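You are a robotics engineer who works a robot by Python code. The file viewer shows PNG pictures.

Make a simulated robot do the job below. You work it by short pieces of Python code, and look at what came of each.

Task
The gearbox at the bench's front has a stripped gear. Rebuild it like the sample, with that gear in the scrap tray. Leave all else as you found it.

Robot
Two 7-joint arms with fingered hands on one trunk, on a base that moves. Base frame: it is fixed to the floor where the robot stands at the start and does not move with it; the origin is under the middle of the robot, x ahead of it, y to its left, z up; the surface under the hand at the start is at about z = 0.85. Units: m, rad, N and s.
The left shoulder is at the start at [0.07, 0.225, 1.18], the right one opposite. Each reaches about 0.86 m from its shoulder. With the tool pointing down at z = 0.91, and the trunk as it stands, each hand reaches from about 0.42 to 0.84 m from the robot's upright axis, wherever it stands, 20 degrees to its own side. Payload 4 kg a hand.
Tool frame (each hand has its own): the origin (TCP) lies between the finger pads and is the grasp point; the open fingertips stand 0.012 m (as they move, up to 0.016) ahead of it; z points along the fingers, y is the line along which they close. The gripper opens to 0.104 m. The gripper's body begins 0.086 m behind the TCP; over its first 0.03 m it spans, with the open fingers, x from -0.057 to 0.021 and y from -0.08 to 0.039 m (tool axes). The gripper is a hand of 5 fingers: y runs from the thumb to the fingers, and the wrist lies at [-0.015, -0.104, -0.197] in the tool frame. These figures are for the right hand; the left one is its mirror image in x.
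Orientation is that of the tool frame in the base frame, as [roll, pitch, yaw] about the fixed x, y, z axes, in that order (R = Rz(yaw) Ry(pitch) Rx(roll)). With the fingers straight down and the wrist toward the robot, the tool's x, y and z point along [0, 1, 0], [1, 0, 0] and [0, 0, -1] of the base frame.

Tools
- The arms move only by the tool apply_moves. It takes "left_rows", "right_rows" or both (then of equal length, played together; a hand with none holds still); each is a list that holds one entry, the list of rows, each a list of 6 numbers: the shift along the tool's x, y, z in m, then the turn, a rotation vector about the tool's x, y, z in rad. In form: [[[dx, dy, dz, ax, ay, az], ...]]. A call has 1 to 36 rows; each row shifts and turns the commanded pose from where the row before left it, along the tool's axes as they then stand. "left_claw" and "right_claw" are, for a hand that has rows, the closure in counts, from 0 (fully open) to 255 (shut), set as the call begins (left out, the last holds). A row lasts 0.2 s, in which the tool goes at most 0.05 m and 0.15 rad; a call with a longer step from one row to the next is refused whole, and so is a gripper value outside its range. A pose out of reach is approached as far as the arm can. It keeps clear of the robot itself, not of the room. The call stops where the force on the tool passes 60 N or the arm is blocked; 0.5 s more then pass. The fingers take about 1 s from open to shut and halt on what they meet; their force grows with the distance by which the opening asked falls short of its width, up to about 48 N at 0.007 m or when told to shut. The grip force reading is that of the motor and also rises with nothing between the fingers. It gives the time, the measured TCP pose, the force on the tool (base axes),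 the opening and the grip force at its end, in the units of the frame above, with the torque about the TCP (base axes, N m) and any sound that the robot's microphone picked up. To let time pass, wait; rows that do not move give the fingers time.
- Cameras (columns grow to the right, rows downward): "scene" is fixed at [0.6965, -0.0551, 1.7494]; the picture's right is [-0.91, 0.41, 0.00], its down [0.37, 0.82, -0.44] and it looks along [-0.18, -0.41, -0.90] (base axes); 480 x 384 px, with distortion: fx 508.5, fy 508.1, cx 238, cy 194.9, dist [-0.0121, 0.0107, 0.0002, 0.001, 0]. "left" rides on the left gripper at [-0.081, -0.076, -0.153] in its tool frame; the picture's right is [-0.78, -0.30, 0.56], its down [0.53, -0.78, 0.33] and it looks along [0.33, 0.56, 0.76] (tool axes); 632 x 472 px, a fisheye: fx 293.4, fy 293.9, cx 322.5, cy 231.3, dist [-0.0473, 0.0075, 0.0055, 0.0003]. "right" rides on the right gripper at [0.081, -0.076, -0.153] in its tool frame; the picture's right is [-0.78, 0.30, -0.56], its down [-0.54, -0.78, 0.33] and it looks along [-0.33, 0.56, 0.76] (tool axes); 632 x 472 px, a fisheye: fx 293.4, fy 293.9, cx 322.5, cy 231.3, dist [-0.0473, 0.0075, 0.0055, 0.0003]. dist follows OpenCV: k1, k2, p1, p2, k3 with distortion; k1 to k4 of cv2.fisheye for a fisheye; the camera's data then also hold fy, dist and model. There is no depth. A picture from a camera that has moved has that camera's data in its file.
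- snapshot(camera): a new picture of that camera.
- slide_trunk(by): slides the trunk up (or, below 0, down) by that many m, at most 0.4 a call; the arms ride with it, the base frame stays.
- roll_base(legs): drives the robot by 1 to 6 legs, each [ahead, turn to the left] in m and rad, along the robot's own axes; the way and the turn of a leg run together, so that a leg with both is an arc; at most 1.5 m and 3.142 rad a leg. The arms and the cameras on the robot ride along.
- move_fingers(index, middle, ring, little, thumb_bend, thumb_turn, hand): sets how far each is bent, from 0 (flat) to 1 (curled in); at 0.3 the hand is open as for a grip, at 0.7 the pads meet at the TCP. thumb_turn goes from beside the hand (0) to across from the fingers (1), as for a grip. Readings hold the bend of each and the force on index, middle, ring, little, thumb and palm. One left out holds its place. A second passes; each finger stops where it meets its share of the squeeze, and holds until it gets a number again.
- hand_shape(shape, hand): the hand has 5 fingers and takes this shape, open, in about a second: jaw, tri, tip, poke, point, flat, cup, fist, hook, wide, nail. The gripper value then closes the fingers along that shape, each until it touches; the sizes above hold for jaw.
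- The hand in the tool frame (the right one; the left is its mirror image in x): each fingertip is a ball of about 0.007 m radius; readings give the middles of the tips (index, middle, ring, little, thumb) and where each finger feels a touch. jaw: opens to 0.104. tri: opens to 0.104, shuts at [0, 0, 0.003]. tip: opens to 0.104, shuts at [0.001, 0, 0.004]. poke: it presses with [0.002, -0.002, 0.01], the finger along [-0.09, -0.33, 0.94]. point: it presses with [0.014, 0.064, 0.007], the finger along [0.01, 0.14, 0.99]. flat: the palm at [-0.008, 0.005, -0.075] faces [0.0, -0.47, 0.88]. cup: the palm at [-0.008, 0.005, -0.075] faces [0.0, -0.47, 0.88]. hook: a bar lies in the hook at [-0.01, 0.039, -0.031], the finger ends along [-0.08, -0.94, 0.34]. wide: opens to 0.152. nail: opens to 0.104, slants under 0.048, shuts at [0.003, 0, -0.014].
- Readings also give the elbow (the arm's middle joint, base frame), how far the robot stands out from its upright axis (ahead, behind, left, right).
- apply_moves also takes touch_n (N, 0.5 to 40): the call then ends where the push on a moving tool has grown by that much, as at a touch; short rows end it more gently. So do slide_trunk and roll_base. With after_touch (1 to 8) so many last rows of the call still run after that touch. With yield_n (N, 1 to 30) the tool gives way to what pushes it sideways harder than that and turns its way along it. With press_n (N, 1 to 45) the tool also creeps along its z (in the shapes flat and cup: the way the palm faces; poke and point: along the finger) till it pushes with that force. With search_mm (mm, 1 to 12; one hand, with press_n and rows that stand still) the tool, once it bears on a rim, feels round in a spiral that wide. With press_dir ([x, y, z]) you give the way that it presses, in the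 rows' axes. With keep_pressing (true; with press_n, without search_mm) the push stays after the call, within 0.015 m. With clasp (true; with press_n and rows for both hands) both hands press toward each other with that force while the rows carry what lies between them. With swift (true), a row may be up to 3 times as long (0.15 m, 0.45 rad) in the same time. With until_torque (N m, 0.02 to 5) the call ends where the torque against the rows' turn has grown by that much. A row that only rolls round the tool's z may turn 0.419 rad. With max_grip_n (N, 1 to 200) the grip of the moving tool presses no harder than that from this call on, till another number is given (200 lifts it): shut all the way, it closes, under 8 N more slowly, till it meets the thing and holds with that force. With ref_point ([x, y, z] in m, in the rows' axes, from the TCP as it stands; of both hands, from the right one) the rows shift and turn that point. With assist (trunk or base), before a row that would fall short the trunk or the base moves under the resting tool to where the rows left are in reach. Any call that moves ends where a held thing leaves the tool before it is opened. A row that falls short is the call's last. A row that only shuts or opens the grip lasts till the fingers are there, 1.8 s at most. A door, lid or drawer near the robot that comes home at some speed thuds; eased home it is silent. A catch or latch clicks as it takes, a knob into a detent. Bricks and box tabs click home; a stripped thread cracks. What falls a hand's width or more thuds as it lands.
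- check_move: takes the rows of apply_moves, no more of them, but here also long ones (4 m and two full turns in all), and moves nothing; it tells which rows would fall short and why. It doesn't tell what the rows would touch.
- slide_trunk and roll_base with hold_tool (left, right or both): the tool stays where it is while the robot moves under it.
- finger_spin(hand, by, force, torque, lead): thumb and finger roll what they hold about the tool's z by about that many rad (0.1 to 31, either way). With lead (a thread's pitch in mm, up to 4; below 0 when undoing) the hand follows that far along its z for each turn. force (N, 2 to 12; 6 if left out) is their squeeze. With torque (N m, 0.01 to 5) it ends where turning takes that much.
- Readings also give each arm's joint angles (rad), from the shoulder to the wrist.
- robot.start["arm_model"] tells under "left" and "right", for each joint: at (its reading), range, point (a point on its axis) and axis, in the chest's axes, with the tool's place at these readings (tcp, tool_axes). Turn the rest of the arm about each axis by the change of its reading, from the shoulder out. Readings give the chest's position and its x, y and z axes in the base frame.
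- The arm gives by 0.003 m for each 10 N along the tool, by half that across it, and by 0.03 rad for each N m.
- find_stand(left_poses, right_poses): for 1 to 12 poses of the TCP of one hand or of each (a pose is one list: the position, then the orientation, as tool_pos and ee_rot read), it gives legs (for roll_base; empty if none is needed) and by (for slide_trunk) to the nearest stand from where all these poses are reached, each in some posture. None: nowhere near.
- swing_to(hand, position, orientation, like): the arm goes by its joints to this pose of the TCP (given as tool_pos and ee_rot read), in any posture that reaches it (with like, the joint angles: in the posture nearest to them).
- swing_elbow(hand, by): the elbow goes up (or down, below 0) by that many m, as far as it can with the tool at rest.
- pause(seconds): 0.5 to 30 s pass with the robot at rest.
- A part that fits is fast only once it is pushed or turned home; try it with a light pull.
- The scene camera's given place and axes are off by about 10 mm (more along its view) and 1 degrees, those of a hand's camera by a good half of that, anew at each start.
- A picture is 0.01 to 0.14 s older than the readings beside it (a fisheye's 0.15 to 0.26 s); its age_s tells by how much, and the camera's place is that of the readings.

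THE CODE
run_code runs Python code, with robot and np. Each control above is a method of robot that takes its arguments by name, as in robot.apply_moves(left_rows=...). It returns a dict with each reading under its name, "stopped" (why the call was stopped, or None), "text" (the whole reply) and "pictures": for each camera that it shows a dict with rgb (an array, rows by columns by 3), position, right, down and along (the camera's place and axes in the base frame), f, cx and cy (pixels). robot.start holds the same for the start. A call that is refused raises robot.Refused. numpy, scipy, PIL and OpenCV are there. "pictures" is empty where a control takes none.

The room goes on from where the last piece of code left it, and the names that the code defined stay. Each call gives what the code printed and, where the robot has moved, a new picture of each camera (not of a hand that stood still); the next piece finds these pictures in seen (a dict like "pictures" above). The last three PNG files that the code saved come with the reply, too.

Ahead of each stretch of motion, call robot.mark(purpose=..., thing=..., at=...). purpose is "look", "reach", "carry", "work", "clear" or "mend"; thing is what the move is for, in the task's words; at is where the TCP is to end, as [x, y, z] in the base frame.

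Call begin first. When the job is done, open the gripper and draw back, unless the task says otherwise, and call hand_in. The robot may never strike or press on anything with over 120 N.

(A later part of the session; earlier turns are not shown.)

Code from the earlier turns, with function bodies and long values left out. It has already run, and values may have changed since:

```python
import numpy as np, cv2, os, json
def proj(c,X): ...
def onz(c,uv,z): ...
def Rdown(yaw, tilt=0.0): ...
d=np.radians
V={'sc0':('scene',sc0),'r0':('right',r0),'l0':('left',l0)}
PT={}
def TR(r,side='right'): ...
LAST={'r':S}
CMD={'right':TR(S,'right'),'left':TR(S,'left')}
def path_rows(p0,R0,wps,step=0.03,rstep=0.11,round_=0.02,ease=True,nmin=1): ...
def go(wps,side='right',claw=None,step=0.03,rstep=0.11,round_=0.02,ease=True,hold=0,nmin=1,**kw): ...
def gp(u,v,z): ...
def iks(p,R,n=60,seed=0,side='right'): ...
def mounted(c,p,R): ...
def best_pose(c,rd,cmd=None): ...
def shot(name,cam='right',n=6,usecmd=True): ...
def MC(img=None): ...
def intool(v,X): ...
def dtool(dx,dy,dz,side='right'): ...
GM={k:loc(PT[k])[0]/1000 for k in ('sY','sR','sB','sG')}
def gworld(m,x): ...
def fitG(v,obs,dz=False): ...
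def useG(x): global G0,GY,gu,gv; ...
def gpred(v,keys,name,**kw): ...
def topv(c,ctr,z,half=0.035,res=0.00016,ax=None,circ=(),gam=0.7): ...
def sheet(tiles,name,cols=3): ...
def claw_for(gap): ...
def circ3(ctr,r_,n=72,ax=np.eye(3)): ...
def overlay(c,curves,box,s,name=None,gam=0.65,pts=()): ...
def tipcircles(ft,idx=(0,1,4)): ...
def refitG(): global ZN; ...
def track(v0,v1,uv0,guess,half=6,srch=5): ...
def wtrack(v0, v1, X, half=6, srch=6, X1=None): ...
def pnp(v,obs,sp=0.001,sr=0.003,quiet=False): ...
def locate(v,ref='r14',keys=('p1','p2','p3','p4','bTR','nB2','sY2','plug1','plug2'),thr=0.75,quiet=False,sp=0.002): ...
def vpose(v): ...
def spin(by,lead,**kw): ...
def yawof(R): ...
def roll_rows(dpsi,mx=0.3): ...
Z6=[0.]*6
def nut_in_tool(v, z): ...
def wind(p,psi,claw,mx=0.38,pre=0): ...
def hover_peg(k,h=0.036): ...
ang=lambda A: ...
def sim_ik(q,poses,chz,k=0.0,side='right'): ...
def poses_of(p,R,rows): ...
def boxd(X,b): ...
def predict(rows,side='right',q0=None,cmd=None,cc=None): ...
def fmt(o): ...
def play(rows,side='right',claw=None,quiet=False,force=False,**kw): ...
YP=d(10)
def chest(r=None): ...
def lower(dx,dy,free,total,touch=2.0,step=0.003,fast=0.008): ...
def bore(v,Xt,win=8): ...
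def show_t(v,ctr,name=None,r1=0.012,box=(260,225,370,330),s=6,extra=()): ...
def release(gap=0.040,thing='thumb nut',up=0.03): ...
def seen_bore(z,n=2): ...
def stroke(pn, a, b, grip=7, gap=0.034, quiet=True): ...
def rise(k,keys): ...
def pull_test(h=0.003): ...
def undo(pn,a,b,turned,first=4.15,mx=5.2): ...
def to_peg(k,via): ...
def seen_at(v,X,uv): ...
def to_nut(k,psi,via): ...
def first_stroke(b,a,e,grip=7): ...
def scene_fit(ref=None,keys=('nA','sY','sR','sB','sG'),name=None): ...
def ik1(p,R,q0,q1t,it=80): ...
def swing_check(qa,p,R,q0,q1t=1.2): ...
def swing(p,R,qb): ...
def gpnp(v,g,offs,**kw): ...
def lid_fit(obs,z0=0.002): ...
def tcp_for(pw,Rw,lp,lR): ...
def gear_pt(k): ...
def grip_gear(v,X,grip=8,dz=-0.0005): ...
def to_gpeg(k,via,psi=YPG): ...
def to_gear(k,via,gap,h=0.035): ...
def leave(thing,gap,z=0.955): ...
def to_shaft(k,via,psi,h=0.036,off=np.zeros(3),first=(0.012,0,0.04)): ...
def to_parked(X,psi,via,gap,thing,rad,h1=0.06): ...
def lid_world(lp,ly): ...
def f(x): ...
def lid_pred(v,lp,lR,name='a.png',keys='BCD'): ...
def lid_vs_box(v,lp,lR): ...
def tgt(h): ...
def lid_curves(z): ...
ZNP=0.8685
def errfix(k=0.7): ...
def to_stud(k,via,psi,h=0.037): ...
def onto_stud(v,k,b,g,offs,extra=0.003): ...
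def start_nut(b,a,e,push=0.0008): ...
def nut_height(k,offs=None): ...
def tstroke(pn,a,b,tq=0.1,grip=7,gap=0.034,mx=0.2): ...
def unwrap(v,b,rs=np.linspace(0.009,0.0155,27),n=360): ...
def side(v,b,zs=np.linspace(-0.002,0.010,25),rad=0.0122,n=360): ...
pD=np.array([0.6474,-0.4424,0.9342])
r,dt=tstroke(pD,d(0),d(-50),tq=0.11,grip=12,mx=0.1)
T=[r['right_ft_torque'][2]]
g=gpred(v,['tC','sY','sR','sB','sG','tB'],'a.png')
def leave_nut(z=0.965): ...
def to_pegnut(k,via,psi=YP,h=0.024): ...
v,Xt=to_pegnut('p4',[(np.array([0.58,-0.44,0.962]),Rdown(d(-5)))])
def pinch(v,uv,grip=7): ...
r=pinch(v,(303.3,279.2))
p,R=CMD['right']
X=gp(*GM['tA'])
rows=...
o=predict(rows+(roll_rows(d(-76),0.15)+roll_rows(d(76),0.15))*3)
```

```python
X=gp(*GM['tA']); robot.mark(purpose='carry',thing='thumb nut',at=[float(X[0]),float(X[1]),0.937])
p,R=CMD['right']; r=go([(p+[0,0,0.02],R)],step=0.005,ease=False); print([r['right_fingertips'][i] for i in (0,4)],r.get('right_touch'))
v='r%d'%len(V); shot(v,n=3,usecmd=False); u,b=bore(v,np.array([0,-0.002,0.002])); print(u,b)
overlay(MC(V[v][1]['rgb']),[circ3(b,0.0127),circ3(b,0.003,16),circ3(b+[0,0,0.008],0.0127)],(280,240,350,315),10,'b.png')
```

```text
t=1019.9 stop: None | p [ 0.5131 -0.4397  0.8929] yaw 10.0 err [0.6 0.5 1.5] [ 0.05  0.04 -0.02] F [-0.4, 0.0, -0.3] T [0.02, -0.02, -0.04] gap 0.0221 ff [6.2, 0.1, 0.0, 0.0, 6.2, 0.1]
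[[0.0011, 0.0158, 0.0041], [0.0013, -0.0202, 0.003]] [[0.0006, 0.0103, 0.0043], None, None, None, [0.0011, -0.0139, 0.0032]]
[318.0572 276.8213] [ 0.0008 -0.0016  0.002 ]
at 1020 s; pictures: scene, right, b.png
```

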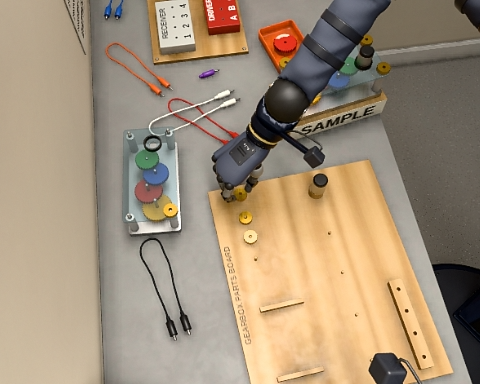

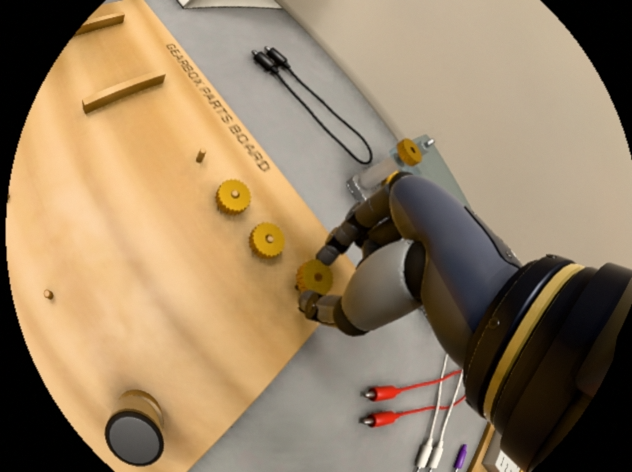

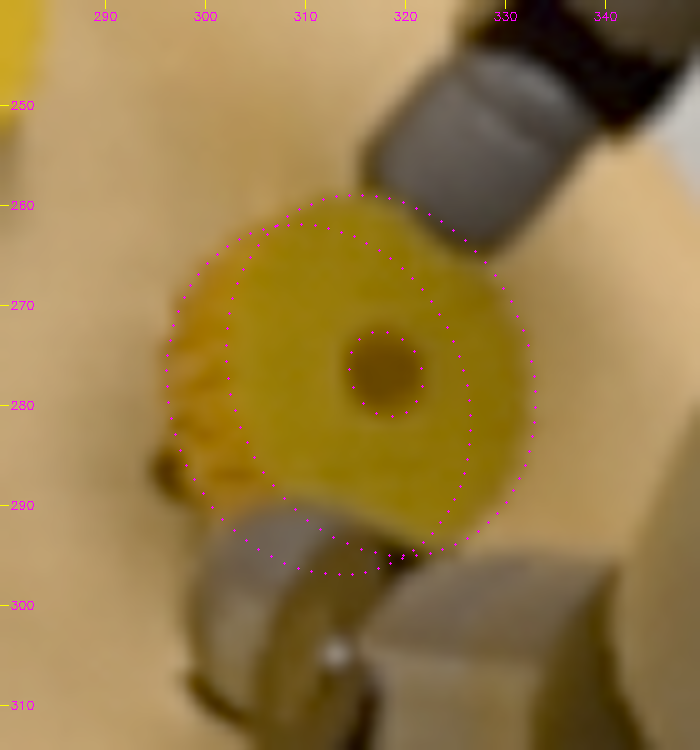

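```python
def over_stud(k,via,psi,zt,h=0.038,lift=False):
    X=gp(*GM['t'+k]); p,R=CMD['right']; rows=[]
    if lift:
        robot.mark(purpose='carry',thing='thumb nut',at=[float(X[0]),float(X[1]),0.937])
        rows=path_rows(p,R,[(p+[0,0,0.02],R)],0.005,0.1,0,False); p=p+[0,0,0.02]
    wps=[(p+[0,0,0.03],R)]+via+[(X+[0,0,h+0.022],Rdown(psi)),(X+[0,0,h],Rdown(psi))]
    rows+=path_rows(p,R,wps,0.026,0.13,0.015)+[Z6]*3
    print(len(rows),fmt(predict(rows)))
    r=play(rows); print(r['right_joint angles'],r['right_elbow'],[r['right_fingertips'][i] for i in (0,4)],r.get('right_touch'))
    v='r%d'%len(V); shot(v,n=4,usecmd=False)
    u,b=bore(v,np.array([0,-0.001,zt])); t_=intool(v,X)[0]; print(v,'bore',u,b,'stud',t_,proj(MC(),t_))
    overlay(MC(V[v][1]['rgb']),[circ3(b,0.0127),circ3(b,0.003,16),circ3(b+[0,0,0.008],0.0127),circ3(t_,0.0025,12)],(270,240,350,315),10,'b.png')
    return v,b
v,b=over_stud('A',[(np.array([0.56,-0.52,0.98]),Rdown(d(3)))],d(-4),0.002)
g=gpred(v,['tA','sY','sR','sB','sG','tB','tC','nD'],'a.png'); print(g)
```

```text
19 clr 0.079 wall 0.034 err 0.0000 ez 1.19 mg 0.57(j4) dq 0.07 q [ 0.95  1.31 -0.92  0.61  1.76 -0.9  -0.54]
t=1023.7 stop: None | p [ 0.6599 -0.6347  0.9663] yaw -3.9 err [-1.7 -0.4  1. ] [ 0.09 -0.33  0.06] F [0.2, -0.1, 0.1] T [0.01, -0.01, 0.0] gap 0.0225 ff [6.0, 0.0, 0.0, 0.0, 6.1, 0.0]
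[0.929, 1.319, -0.89, 0.627, 1.752, -0.897, -0.531] [0.2887, -0.4827, 1.1959] [[0.0011, 0.0158, 0.0041], [0.0013, -0.0202, 0.003]] [[0.0006, 0.0126, 0.0035], None, None, None, [0.0014, -0.0141, 0.0032]]
r95 bore [318.2496 276.7786] [ 0.0007 -0.0015  0.002 ] stud [0.0009 0.0008 0.0391] [293.0478 284.2008]
{'tA': (np.float64(293.0), np.float64(284.2)), 'sY': (np.float64(127.4), np.float64(194.8)), 'sR': (np.float64(165.3), np.float64(213.5)), 'sB': (np.float64(176.3), np.float64(254.9)), 'sG': (np.float64(214.7), np.float64(269.0)), 'tB': (np.float64(235.7), np.float64(359.3)), 'tC': (np.float64(150.3), np.float64(128.3)), 'nD': (np.float64(74.8), np.float64(174.0))}
at 1024 s; pictures: scene, right, b.png, a.png
```

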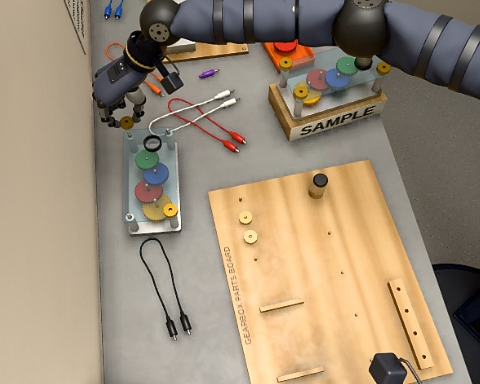

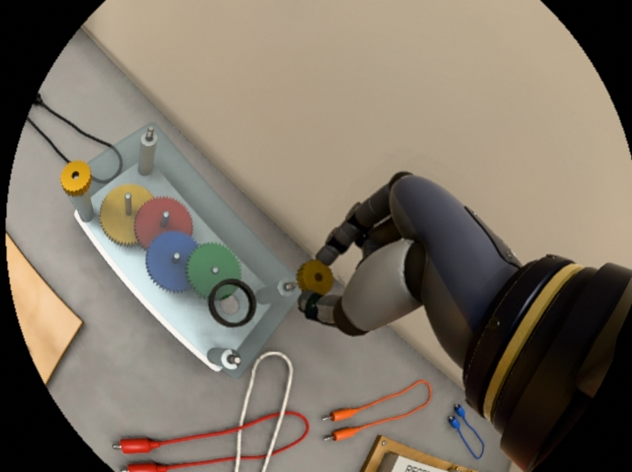

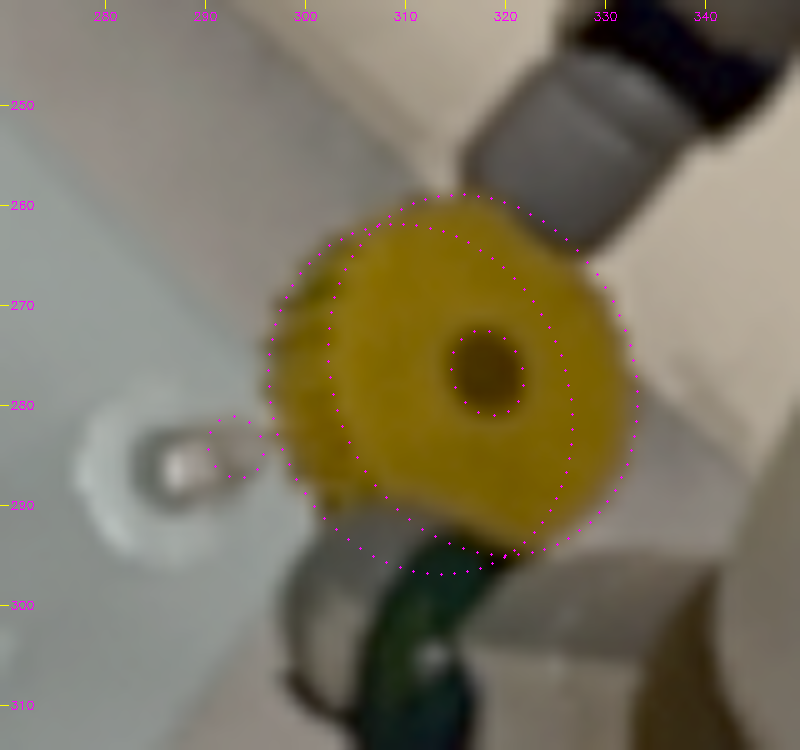

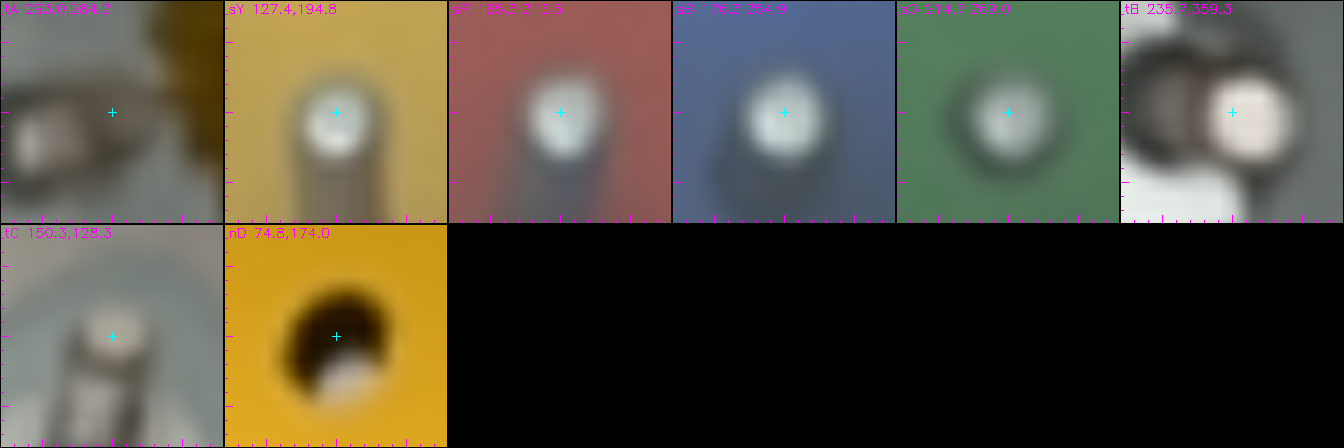

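```python
def onto_stud(v,k,b,g,offs,extra=0.003):
    gpnp(v,g,offs); t_=intool(v,gp(*GM['t'+k]))[0]; f=errfix(); e=t_-b; print('stud',t_,'move',e,'fix',f)
    assert np.hypot(e[0],e[1])<0.005
    r=lower(e[0]+f[0],e[1]+f[1],e[2]-0.012-0.004,e[2]-0.0097+extra,touch=2.5,step=0.002,fast=0.007)
    r=play([Z6]*3,quiet=True); print(r['right_mean force'],r['right_tool_pos'],r.get('right_touch'),'nut top %.4f'%(r['right_tool_pos'][2]-b[2]))
    v='r%d'%len(V); shot(v,n=3,usecmd=False); u,b=bore(v,b); t_=intool(v,gp(*GM['t'+k]))[0]; print(v,'bore',b,'stud',t_)
    overlay(MC(V[v][1]['rgb']),[circ3(b,0.0127),circ3(b,0.003,16),circ3(t_,0.0025,12)],(280,240,350,315),10,'b.png'); return v,b
v,b=onto_stud(v,'A',b,g,{'tA':(0.7,0.2),'sY':(0.1,0.4),'sR':(0.4,0.1),'sB':(0.1,0.4),'sG':(0.3,0.4),'tB':(1.3,0.6),'tC':(0.3,-0.3)})
g=gpred(v,['sY','sR','sB','sG','tB','tC'],'a.png'); print(g)
```

```text
r95 dv [ 0.3  0.6 -0.8 -0.6 -0.4 -1.4] res [ 0.1  0.1 -0.  -0.3 -0.1  0.1  0.3 -0.1  0.3 -0.  -0.4 -0.  -0.2  0.2]
stud [0.0004 0.0006 0.0384] move [-0.0003  0.0022  0.0364] fix [-0.0005 -0.0015 -0.    ]
t=1026.2 stop: stopped in row 8 (right hand): the force on the tool changed by as much as  | p [ 0.664  -0.6346  0.9394] yaw -3.9 err [1.8 0.5 0. ] [ 0.09 -0.33  0.06] F [-0.3, 0.6, 1.4] T [0.03, 0.0, 0.02] gap 0.0202 ff [6.1, 0.0, 0.1, 0.0, 6.5, 0.0]
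went down 0.0259
[-0.99, 1.17, 1.56] [0.664, -0.6346, 0.9394] [[0.0011, 0.012, 0.0039], None, None, None, [0.0004, -0.0145, 0.0031]] nut top 0.9374
r96 bore [ 0.0009 -0.0014  0.002 ] stud [ 0.0005 -0.0023  0.0123]
{'sY': (np.float64(125.1), np.float64(181.1)), 'sR': (np.float64(167.2), np.float64(202.0)), 'sB': (np.float64(179.2), np.float64(248.2)), 'sG': (np.float64(222.6), np.float64(264.3)), 'tB': (np.float64(247.7), np.float64(366.3)), 'tC': (np.float64(152.3), np.float64(109.5))}
at 1027 s; pictures: scene, right, b.png, a.png
```

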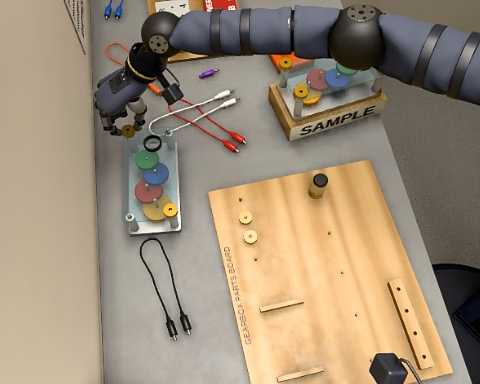

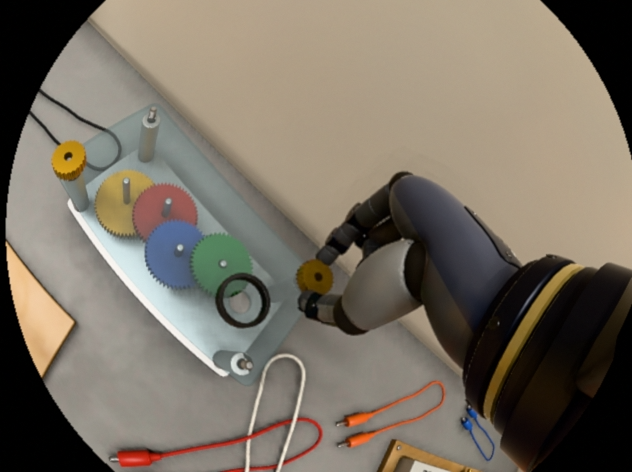

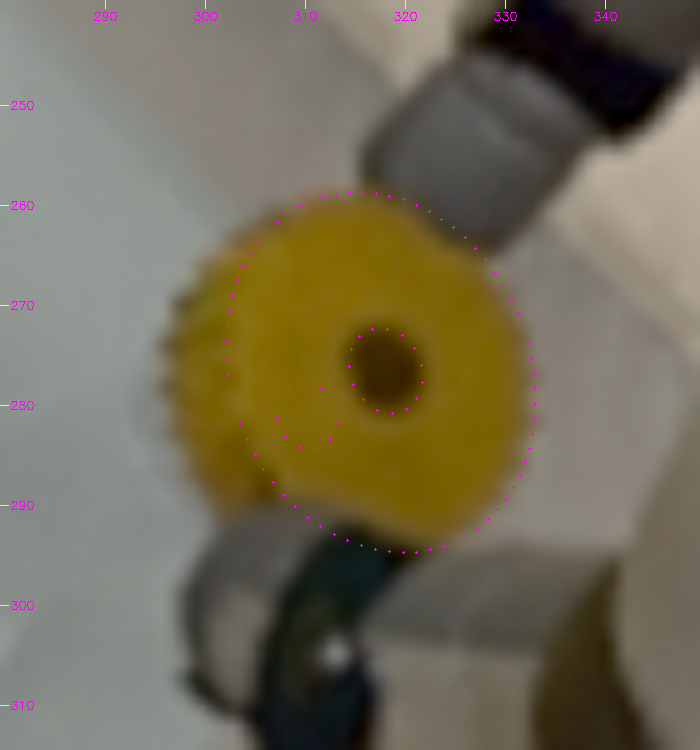

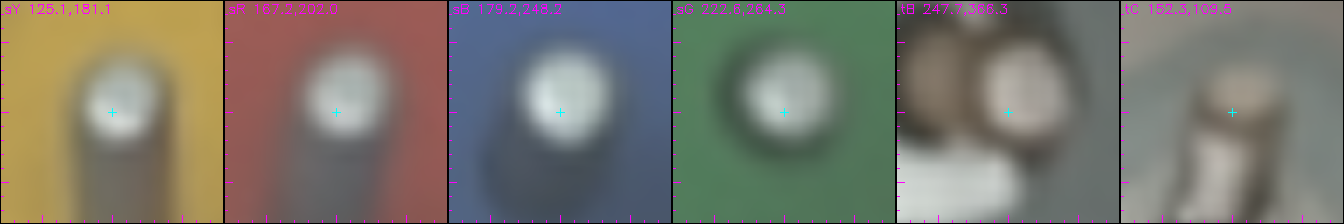

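```python
def zfor(t): return max(0.9343,0.9368-0.001*t/2/np.pi)
def run_down(pn,a,b,turned,upto):
    while turned+0.5*(a-b)<upto*2*np.pi:
        r=stroke(np.r_[pn[:2],zfor(turned)],a,b); turned+=a-b
        f=np.array(r['right_wrist_force'][:2]); n=np.linalg.norm(f)
        if n>2: pn=pn+np.r_[f/n*min(n-1.5,4)*0.00025,0]
    return pn,turned
pA=start_nut(b,d(-4),d(-80)); turned=d(76); print(pA,gp(*GM['tA']))
pA=pA+[-0.0007,-0.0003,0]
pA,turned=run_down(pA,d(-4),d(-80),turned,2.0)
r=play([Z6]*2,quiet=True); print(turned/2/np.pi,pA,r['right_joint angles'],r['chest position']); v=nut_height('A')
g=gpred(v,['sY','sR','sB','sG','tB','tC'],'a.png'); print(g)
```

```text
t=1028.7 stop: None | p [ 0.6602 -0.6352  0.94  ] yaw -79.9 err [0.  0.5 1.7] [0.15 0.03 0.08] F [0.7, 0.5, 3.2] T [0.02, 0.0, 0.02] gap 0.02 ff [6.2, 0.0, 0.0, 0.0, 6.8, 0.0]
[[0.0006, 0.0157, 0.0042], [0.0004, -0.0203, 0.0025]]
[ 0.6621 -0.6338  0.9365] [ 0.6616 -0.6343  0.9273]
t=1034 open 0.0327 F[-0.1, 0.1, 0.7] | F[-3.9, 1.3, 0.1] Tz 0.01 ff [5.  7.2] tips [-0.0002  0.0169  0.0046] [-0.0012 -0.019   0.0029] z 0.9352 ez 1.18  []
t=1041 open 0.0330 F[-0.3, -1.0, 0.5] | F[-1.9, 3.0, -0.4] Tz 0.03 ff [4.7 7.3] tips [0.0004 0.0167 0.0039] [ 0.0008 -0.019   0.0035] z 0.9353 ez 1.18  []
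t=1047 open 0.0354 F[-0.1, -0.6, 0.0] | F[0.6, 0.7, 0.0] Tz 0.02 ff [5.9 6.7] tips [0.0006 0.0167 0.0038] [ 0.0006 -0.0193  0.0027] z 0.9369 ez 1.18  []
t=1053 open 0.0333 F[0.8, -0.7, -0.3] | F[0.7, 0.4, -0.2] Tz 0.06 ff [7.  6.8] tips [0.0011 0.017  0.0042] [-0.0004 -0.0198  0.0032] z 0.9351 ez 1.18  []
t=1059 open 0.0337 F[0.0, 0.2, 0.4] | F[0.6, -0.6, -0.1] Tz 0.04 ff [7.1 6.3] tips [0.0009 0.0174 0.0042] [ 0.0003 -0.0195  0.0033] z 0.9349 ez 1.18  []
t=1065 open 0.0326 F[-0.4, 0.4, -0.8] | F[0.1, 2.2, -0.7] Tz 0.05 ff [5.1 7.2] tips [-0.0003  0.0182  0.004 ] [ 0.0006 -0.0189  0.0029] z 0.9346 ez 1.18  []
t=1071 open 0.0331 F[0.6, 0.8, 0.0] | F[0.0, 0.6, -0.9] Tz 0.01 ff [3.  3.1] tips [0.0001 0.0183 0.0036] [ 0.0001 -0.0188  0.0033] z 0.9343 ez 1.18  []
t=1077 open 0.0351 F[0.3, 0.0, -0.5] | F[0.6, 1.9, 0.0] Tz 0.03 ff [5.5 7.2] tips [0.0005 0.0181 0.0043] [-0.0003 -0.0173  0.0031] z 0.9342 ez 1.18  []
1.8999999999999997 [ 0.6606 -0.6333  0.9365] [1.093, 1.166, -1.166, 0.73, 0.84, -1.21, 1.363] [0.0012, -0.0007, 1.2444]
r97 bore [322.379  274.0236] [-0.0006  0.0009  0.    ] above tight -0.0008 [-0.1928 -0.4717]
{'sY': (np.float64(195.1), np.float64(452.9)), 'sR': (np.float64(217.1), np.float64(407.8)), 'sB': (np.float64(265.8), np.float64(397.9)), 'sG': (np.float64(282.3), np.float64(356.1)), 'tB': (np.float64(372.2), np.float64(355.6)), 'tC': (np.float64(103.9), np.float64(430.3))}
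at 1078 s; pictures: scene, right, b.png, a.png
```

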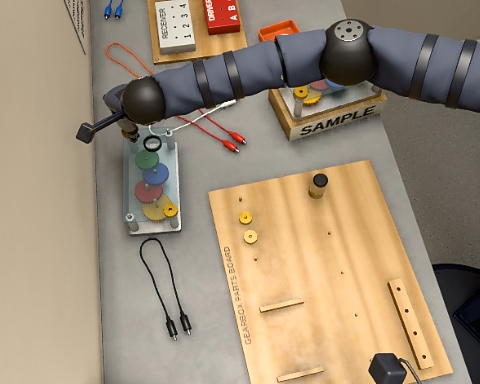

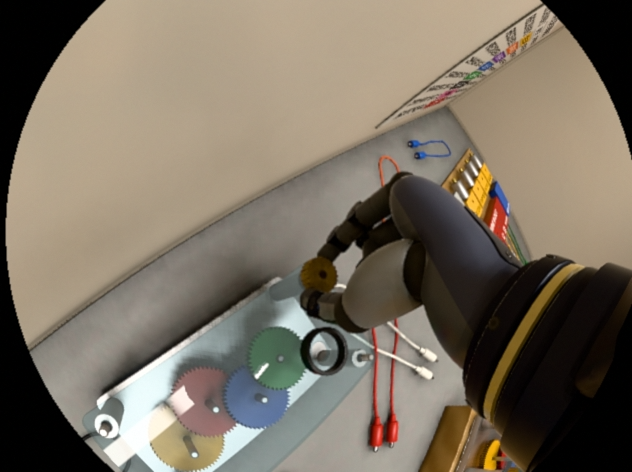

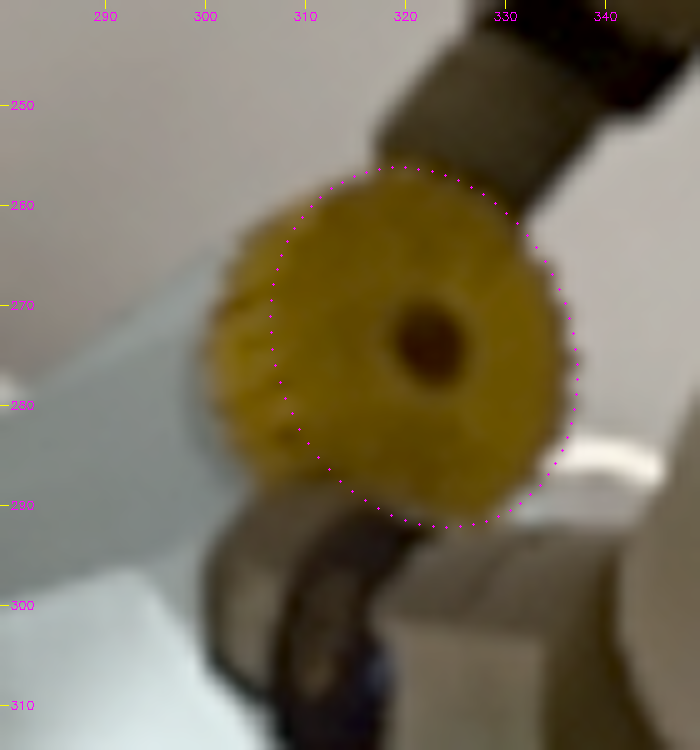

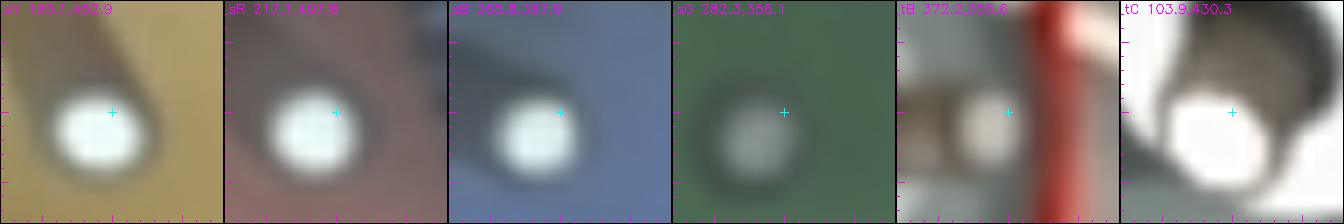

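```python
def snug(pn,a,b,turned,n=6,grip=11,tq=0.105):
    for i in range(n):
        r,dt=tstroke(np.r_[pn[:2],0.9343],a,b,tq=tq,grip=grip,mx=0.15); turned+=dt
        if r['stopped']: break
    r=play([Z6]*2,quiet=True); print('turns %.2f'%(turned/2/np.pi),r['right_ft_torque'],r['right_mean force'],r['right_tool_pos'],r.get('right_touch')); return turned
pA,turned=run_down(pA,d(-4),d(-80),turned,4.0); print(turned/2/np.pi,pA)
turned=snug(pA,d(-4),d(-76),turned)
v=nut_height('A'); g=gpred(v,['sY','sR','sB','sG','tB','tC'],'a.png'); print(g)
```

```text
t=1084 open 0.0329 F[1.5, -0.6, -0.4] | F[1.4, 0.4, -0.6] Tz -0.01 ff [6.5 6.9] tips [0.0002 0.0174 0.0042] [ 0.0001 -0.0179  0.0028] z 0.9347 ez 1.18  []
t=1090 open 0.0332 F[-0.7, 1.4, 0.0] | F[1.0, -0.2, 1.2] Tz 0.07 ff [6.5 6.1] tips [0.0009 0.0177 0.0039] [ 0.0003 -0.018   0.0027] z 0.9347 ez 1.19  []
t=1095 open 0.0331 F[-0.4, 0.2, 0.3] | F[1.9, -1.9, -0.8] Tz 0.05 ff [7.4 5.2] tips [0.0003 0.0148 0.004 ] [-0.0005 -0.0151  0.0015] z 0.9332 ez 1.19  []
t=1101 open 0.0313 F[0.2, -0.4, 0.6] | F[0.9, 0.5, -0.3] Tz 0.03 ff [5.7 6.1] tips [-0.0007  0.016   0.0038] [ 0.0012 -0.018   0.0032] z 0.9336 ez 1.19  []
t=1107 open 0.0337 F[0.3, -0.4, 0.4] | F[1.2, -2.4, 0.7] Tz 0.04 ff [6.5 4.6] tips [0.0001 0.0137 0.0037] [ 0.0003 -0.0181  0.0031] z 0.9331 ez 1.19  []
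t=1113 open 0.0323 F[-0.8, -1.2, 0.6] | F[-1.5, 1.6, 0.5] Tz -0.02 ff [3.6 5.2] tips [0.0016 0.0138 0.0041] [-0.0004 -0.0157  0.0032] z 0.9331 ez 1.19  []
t=1120 open 0.0364 F[-0.6, 0.0, -0.7] | F[-1.9, -1.3, 0.3] Tz 0.04 ff [6.1 5.5] tips [0.     0.0181 0.0048] [ 0.     -0.0192  0.0014] z 0.9341 ez 1.19  []
t=1126 open 0.0330 F[-0.3, 1.1, -0.4] | F[-0.9, -1.1, 0.9] Tz 0.05 ff [7.2 6.6] tips [0.0008 0.013  0.0042] [-0.0005 -0.0166  0.003 ] z 0.9342 ez 1.20  []
t=1131 open 0.0340 F[-0.5, -0.1, 0.4] | F[0.7, -1.8, 0.1] Tz 0.01 ff [7.7 5.8] tips [0.     0.0166 0.0047] [-0.0018 -0.0195  0.0031] z 0.9337 ez 1.19  []
t=1138 open 0.0324 F[0.8, 0.1, 0.1] | F[0.0, -1.1, -0.2] Tz 0.02 ff [4.  4.2] tips [-0.0004  0.0143  0.0044] [-0.0009 -0.016   0.0026] z 0.9330 ez 1.20  []
4.01111111111111 [ 0.6606 -0.6337  0.9365]
t=1144 yaw -76 F[-2.3, 0.5, 0.0] T [-0.02, 0.01, 0.03] ff [9.  9.4] tips [0.0011 0.0138 0.0037] [ 0.0005 -0.0151  0.002 ] z 0.9331  []
t=1151 yaw -76 F[-5.2, 1.3, -0.3] T [0.06, -0.04, -0.03] ff [10.4 11.2] tips [0.0009 0.0129 0.0033] [-0.0016 -0.0142  0.003 ] z 0.9337  []
t=1158 yaw -62 F[-1.8, -0.6, 1.3] T [0.01, 0.01, 0.05] ff [ 9.8 11.6] tips [0.0003 0.0165 0.0045] [-0.001  -0.0172  0.0031] z 0.9332 stopped in row 12 (right hand): the torque grew by the amount asked; the commanded pose is now the measured one []
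turns 4.57 [0.01, 0.01, 0.1] [-1.44, -0.59, 0.18] [0.6615, -0.6334, 0.9333] [[0.0003, 0.0135, 0.004], None, None, None, [-0.0003, -0.0131, 0.0025]]
r98 bore [320.1187 274.7737] [ 0.0009 -0.0005  0.    ] above tight -0.0008 [-0.0461 -0.1144]
{'sY': (np.float64(132.4), np.float64(402.9)), 'sR': (np.float64(172.3), np.float64(367.3)), 'sB': (np.float64(225.2), np.float64(378.0)), 'sG': (np.float64(256.4), np.float64(343.4)), 'tB': (np.float64(349.8), np.float64(374.9)), 'tC': (np.float64(54.0), np.float64(335.5))}
at 1158 s; pictures: scene, right, b.png, a.png
```

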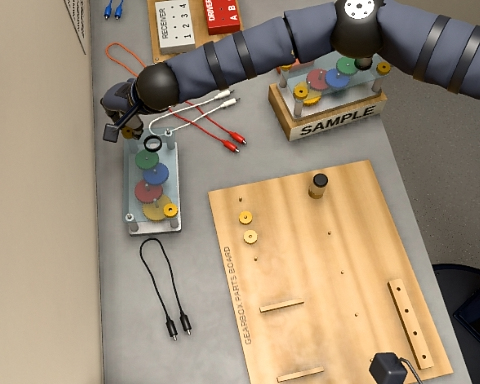

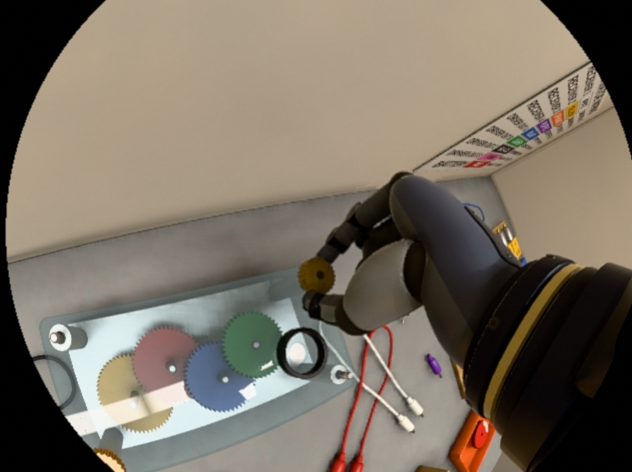

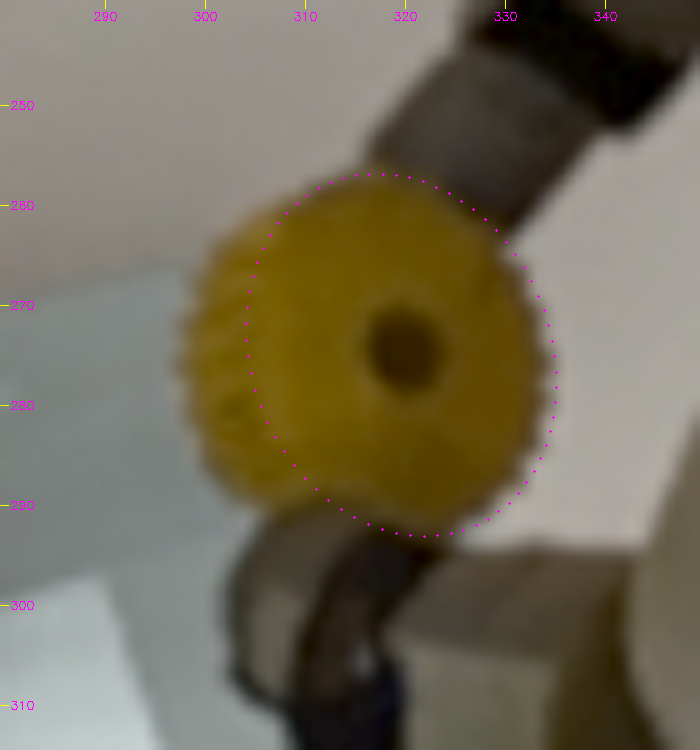

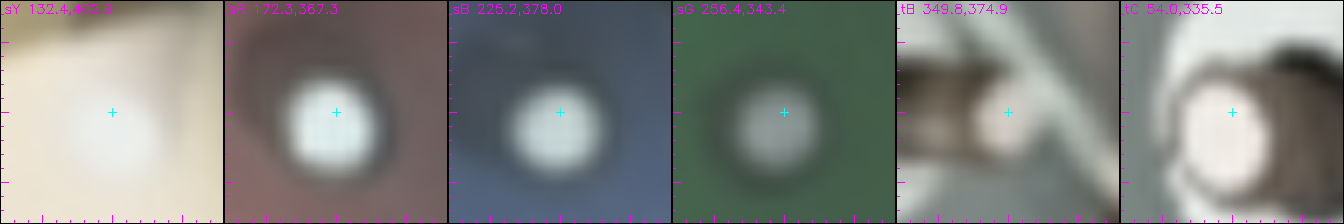

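```python
def last_nip(n=2,a=0.08):
    T=[]
    for i in range(n):
        r=play([[0,0,0,0,0,a]],quiet=True); T.append(r['right_ft_torque'][2])
    r=play([Z6],quiet=True); T.append(r['right_ft_torque'][2])
    print('Tz',T,r['right_wrist_force'],r['right_finger forces'],r['right_tool_pos'],r.get('right_touch')); return np.mean(T)
last_nip()
```

```text
Tz [0.13, 0.13, 0.12] [-4.3, 0.8, 0.1] [8.1, 0.0, 0.1, 0.0, 11.7, 0.0] [0.6587, -0.6353, 0.9335] [[0.0014, 0.0115, 0.0043], None, None, None, [0.0017, -0.0127, 0.0029]]
at 1159 s; pictures: scene, right
```

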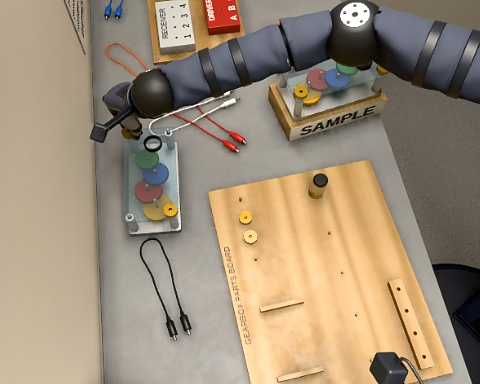

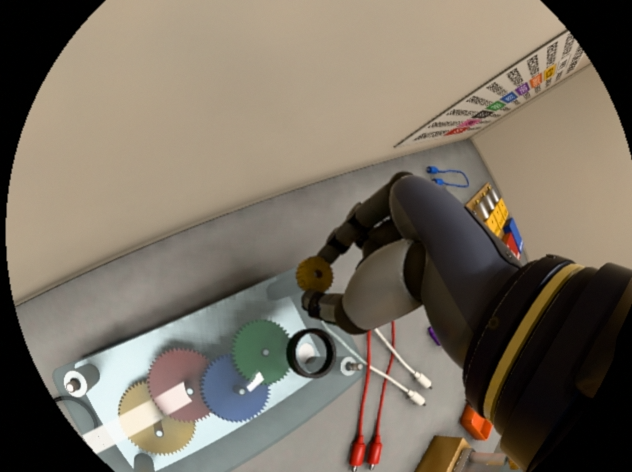

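```python
leave_nut(0.962)
v,Xt=to_pegnut('p2',[(np.array([0.62,-0.55,0.968]),Rdown(d(-45))),(np.array([0.55,-0.40,0.955]),Rdown(d(2)))])
```

```text
[0.0, 0.0, 0.0, 0.0, 0.0, 0.0] [0.0, -0.2, -0.1]
t=1162.3 stop: None | p [ 0.6617 -0.6338  0.9621] yaw -71.0 err [ 0.3 -0.3  0.1] [ 0.22 -0.03 -0.17] F [0.4, 0.0, -0.2] T [-0.01, 0.02, -0.01] gap 0.0412 ff [0.0, 0.0, 0.0, 0.0, 0.0, 0.1]
clr 0.101 wall 0.040 err 0.0000 ez 1.21 mg 0.52(j4) dq 0.06 q [ 1.14  1.65 -1.75  1.93  0.77 -0.46  0.89]
t=1166.2 stop: None | p [ 0.5282 -0.3576  0.8937] yaw 9.9 err [-0.   0.3  1.2] [ 0.17  0.36 -0.13] F [-0.3, -0.1, 1.1] T [0.02, 0.0, -0.01] gap 0.0369 ff [0.0, 0.0, 0.0, 0.0, 0.1, 0.0]
[1.094, 1.689, -1.632, 1.972, 0.899, -0.513, 0.785] [0.1929, -0.5223, 1.2455]
r99 pred [0.0001 0.0007 0.0245] [303.192  281.0455]
at 1166 s; pictures: scene, right, a.png
```

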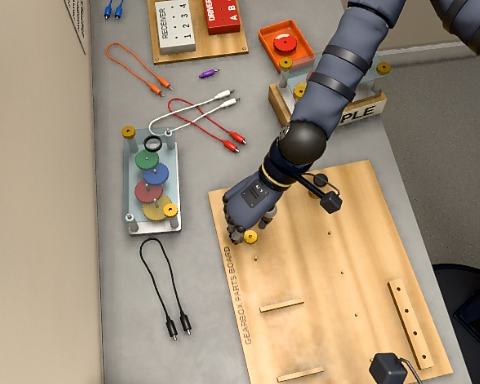

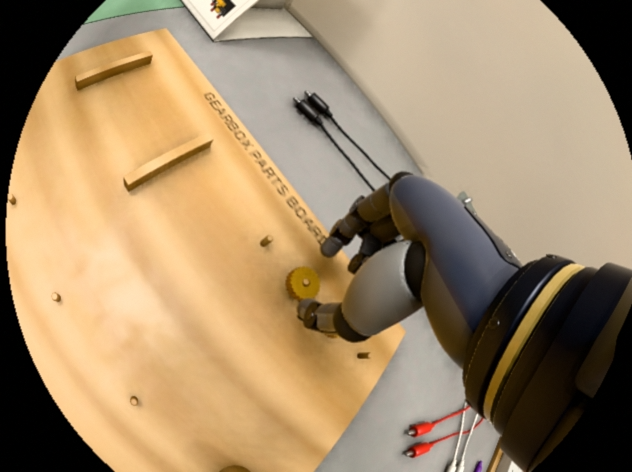

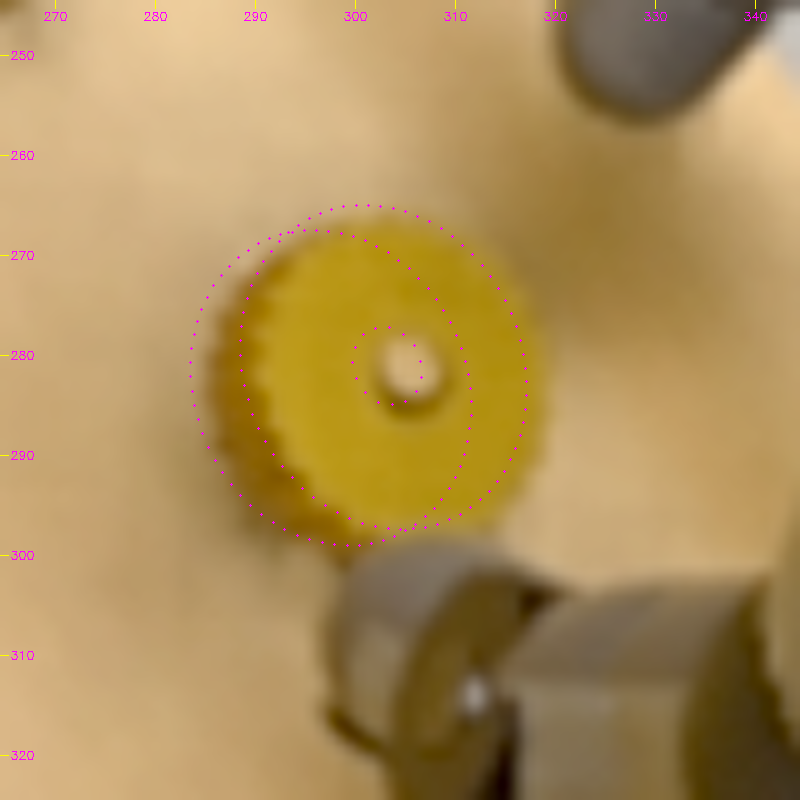

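```python
def pinch(v,uv,grip=7):
    z=TR(LAST['r'])[0][2]-ZNP; b=onz(MC(),uv,z); f=errfix(); print('nut in tool',b,'fix',f)
    dz=CMD['right'][0][2]-0.8709
    r=go([dtool(b[0]+f[0],b[1]+f[1],0.008),dtool(b[0]+f[0],b[1]+f[1],dz)],step=0.006,round_=0.001,ease=False,touch_n=4)
    if r['stopped'] and r['right_tool_pos'][2]>0.873: raise RuntimeError('touched early')
    r=play([Z6]*4,claw=255,max_grip_n=grip); print([r['right_fingertips'][i] for i in (0,4)],r.get('right_touch'))
    assert 0.015<r['right_finger_gap']<0.027
    return r
r=pinch(v,(305.3,282.4))
v,b=over_stud('C',[(np.array([0.61,-0.41,0.98]),Rdown(d(11)))],d(12),0.0015,lift=True)
g=gpred(v,['tC','sY','sR','sB','sG','tB','nA','nD'],'a.png'); print(g)
```

```text
nut in tool [-0.0022  0.001   0.0252] fix [ 0.0002 -0.0003 -0.    ]
t=1167.5 stop: None | p [ 0.5289 -0.3585  0.8726] yaw 9.9 err [-0.3  1.4  1.7] [ 0.17  0.36 -0.13] F [-0.2, 0.5, -0.1] T [0.02, 0.03, 0.01] gap 0.0369 ff [0.0, 0.1, 0.1, 0.0, 0.1, 0.1]
t=1169.4 stop: None | p [ 0.5286 -0.3585  0.8727] yaw 9.9 err [-0.6  1.4  1.8] [ 0.17  0.36 -0.13] F [0.4, 0.1, -0.1] T [0.01, 0.01, 0.01] gap 0.0242 ff [3.9, 0.0, 0.0, 0.0, 3.8, 0.1]
[[-0.0002, 0.0159, 0.0044], [-0.0005, -0.0184, 0.0027]] [[0.001, 0.0122, 0.0037], None, None, None, [0.0005, -0.0132, 0.0027]]
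21 clr 0.103 wall 0.013 err 0.0000 ez 1.20 mg 0.53(j4) dq 0.06 q [ 1.23  1.26 -1.33  0.96  1.75 -0.83 -0.36]
t=1173.8 stop: None | p [ 0.72   -0.4688  0.9656] yaw 11.6 err [-0.3 -0.4  0.3] [ 0.07 -0.08 -0.41] F [-0.1, -0.5, -0.8] T [-0.01, 0.02, 0.0] gap 0.0241 ff [5.5, 0.0, 0.0, 0.0, 5.7, 0.0]
[1.255, 1.264, -1.388, 0.955, 1.78, -0.801, -0.361] [0.3148, -0.4686, 1.2075] [[0.001, 0.0167, 0.0039], [0.0001, -0.0186, 0.0011]] [[0.0016, 0.0128, 0.0034], None, None, None, [0.0012, -0.0131, 0.003]]
r100 bore [317.1674 273.8809] [ 0.0025 -0.0003  0.0015] stud [0.001  0.0002 0.0382] [293.2424 284.5538]
{'tC': (np.float64(293.2), np.float64(284.6)), 'sY': (np.float64(265.3), np.float64(352.0)), 'sR': (np.float64(301.1), np.float64(372.2)), 'sB': (np.float64(308.0), np.float64(409.1)), 'sG': (np.float64(336.5), np.float64(418.6)), 'tB': (np.float64(344.6), np.float64(486.7)), 'nA': (np.float64(396.7), np.float64(430.2)), 'nD': (np.float64(217.4), np.float64(337.7))}
at 1174 s; pictures: scene, right, b.png, a.png
```

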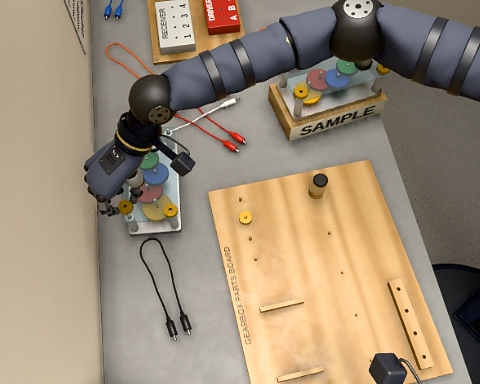

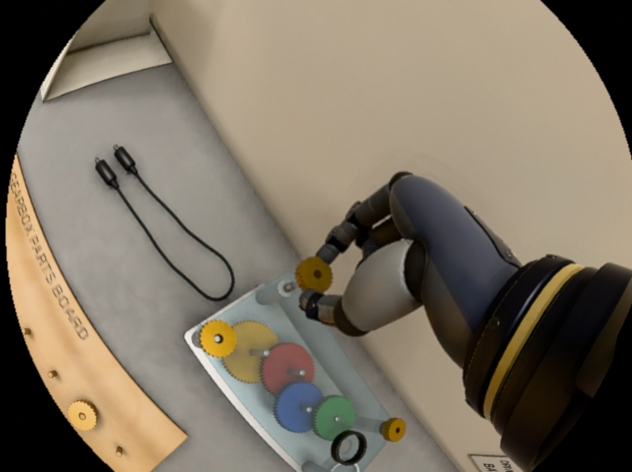

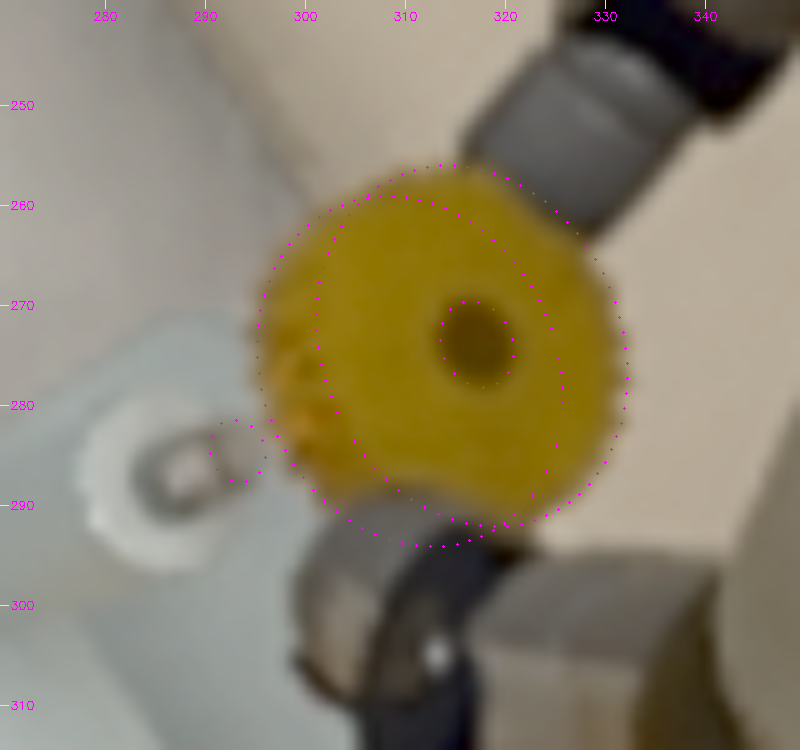

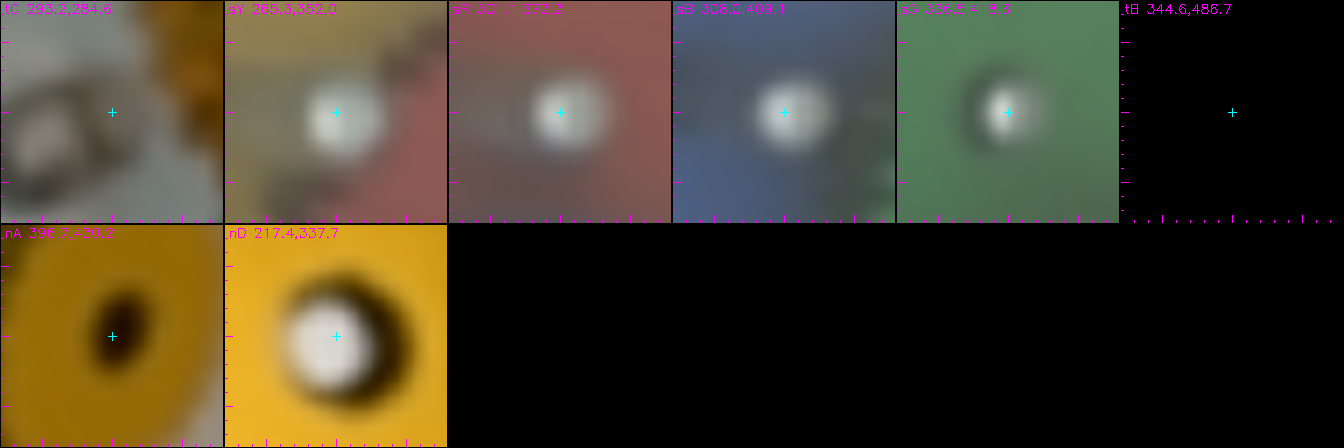

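```python
b=onz(MC(),(317.17,273.88),0.0027); print(b)
v,b=onto_stud(v,'C',b,g,{'tC':(0.7,-0.1),'sY':(0.7,0.4),'sR':(0.85,0.1),'sB':(0.7,0.3),'sG':(0.6,0),'nA':(0.6,-0.2),'nD':(0.85,0.4)})
g=gpred(v,['sY','sR','sB','sG','nA','nD'],'a.png'); print(g)
```

```text
[0.0019 0.0004 0.0027]
r100 dv [-0.1  0.6 -0.4 -0.3 -0.1 -1. ] res [ 0.   0.2  0.  -0.2 -0.1  0.   0.1 -0.2  0.1  0.   0.   0.1 -0.1 -0. ]
stud [0.0006 0.0002 0.0378] move [-0.0013 -0.0001  0.0351] fix [-0.0003 -0.0006 -0.    ]
t=1175.9 stop: None | p [ 0.7214 -0.4698  0.9381] yaw 11.6 err [1.5 0.3 1.2] [ 0.1  -0.19 -0.41] F [1.1, -0.6, 0.5] T [-0.01, -0.02, 0.03] gap 0.0235 ff [6.6, 0.0, 0.1, 0.0, 5.3, 0.0]
went down 0.0284
[1.26, -0.22, 2.32] [0.7215, -0.4698, 0.9379] [[0.0022, 0.013, 0.0039], None, None, None, [0.0007, -0.0127, 0.0031]] nut top 0.9352
r101 bore [0.0015 0.0011 0.0027] stud [ 0.0019 -0.0004  0.0104]
{'sY': (np.float64(279.9), np.float64(353.1)), 'sR': (np.float64(319.0), np.float64(374.7)), 'sB': (np.float64(326.4), np.float64(415.0)), 'sG': (np.float64(356.2), np.float64(424.0)), 'nA': (np.float64(418.7), np.float64(433.9)), 'nD': (np.float64(227.3), np.float64(337.7))}
at 1177 s; pictures: scene, right, b.png, a.png
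```

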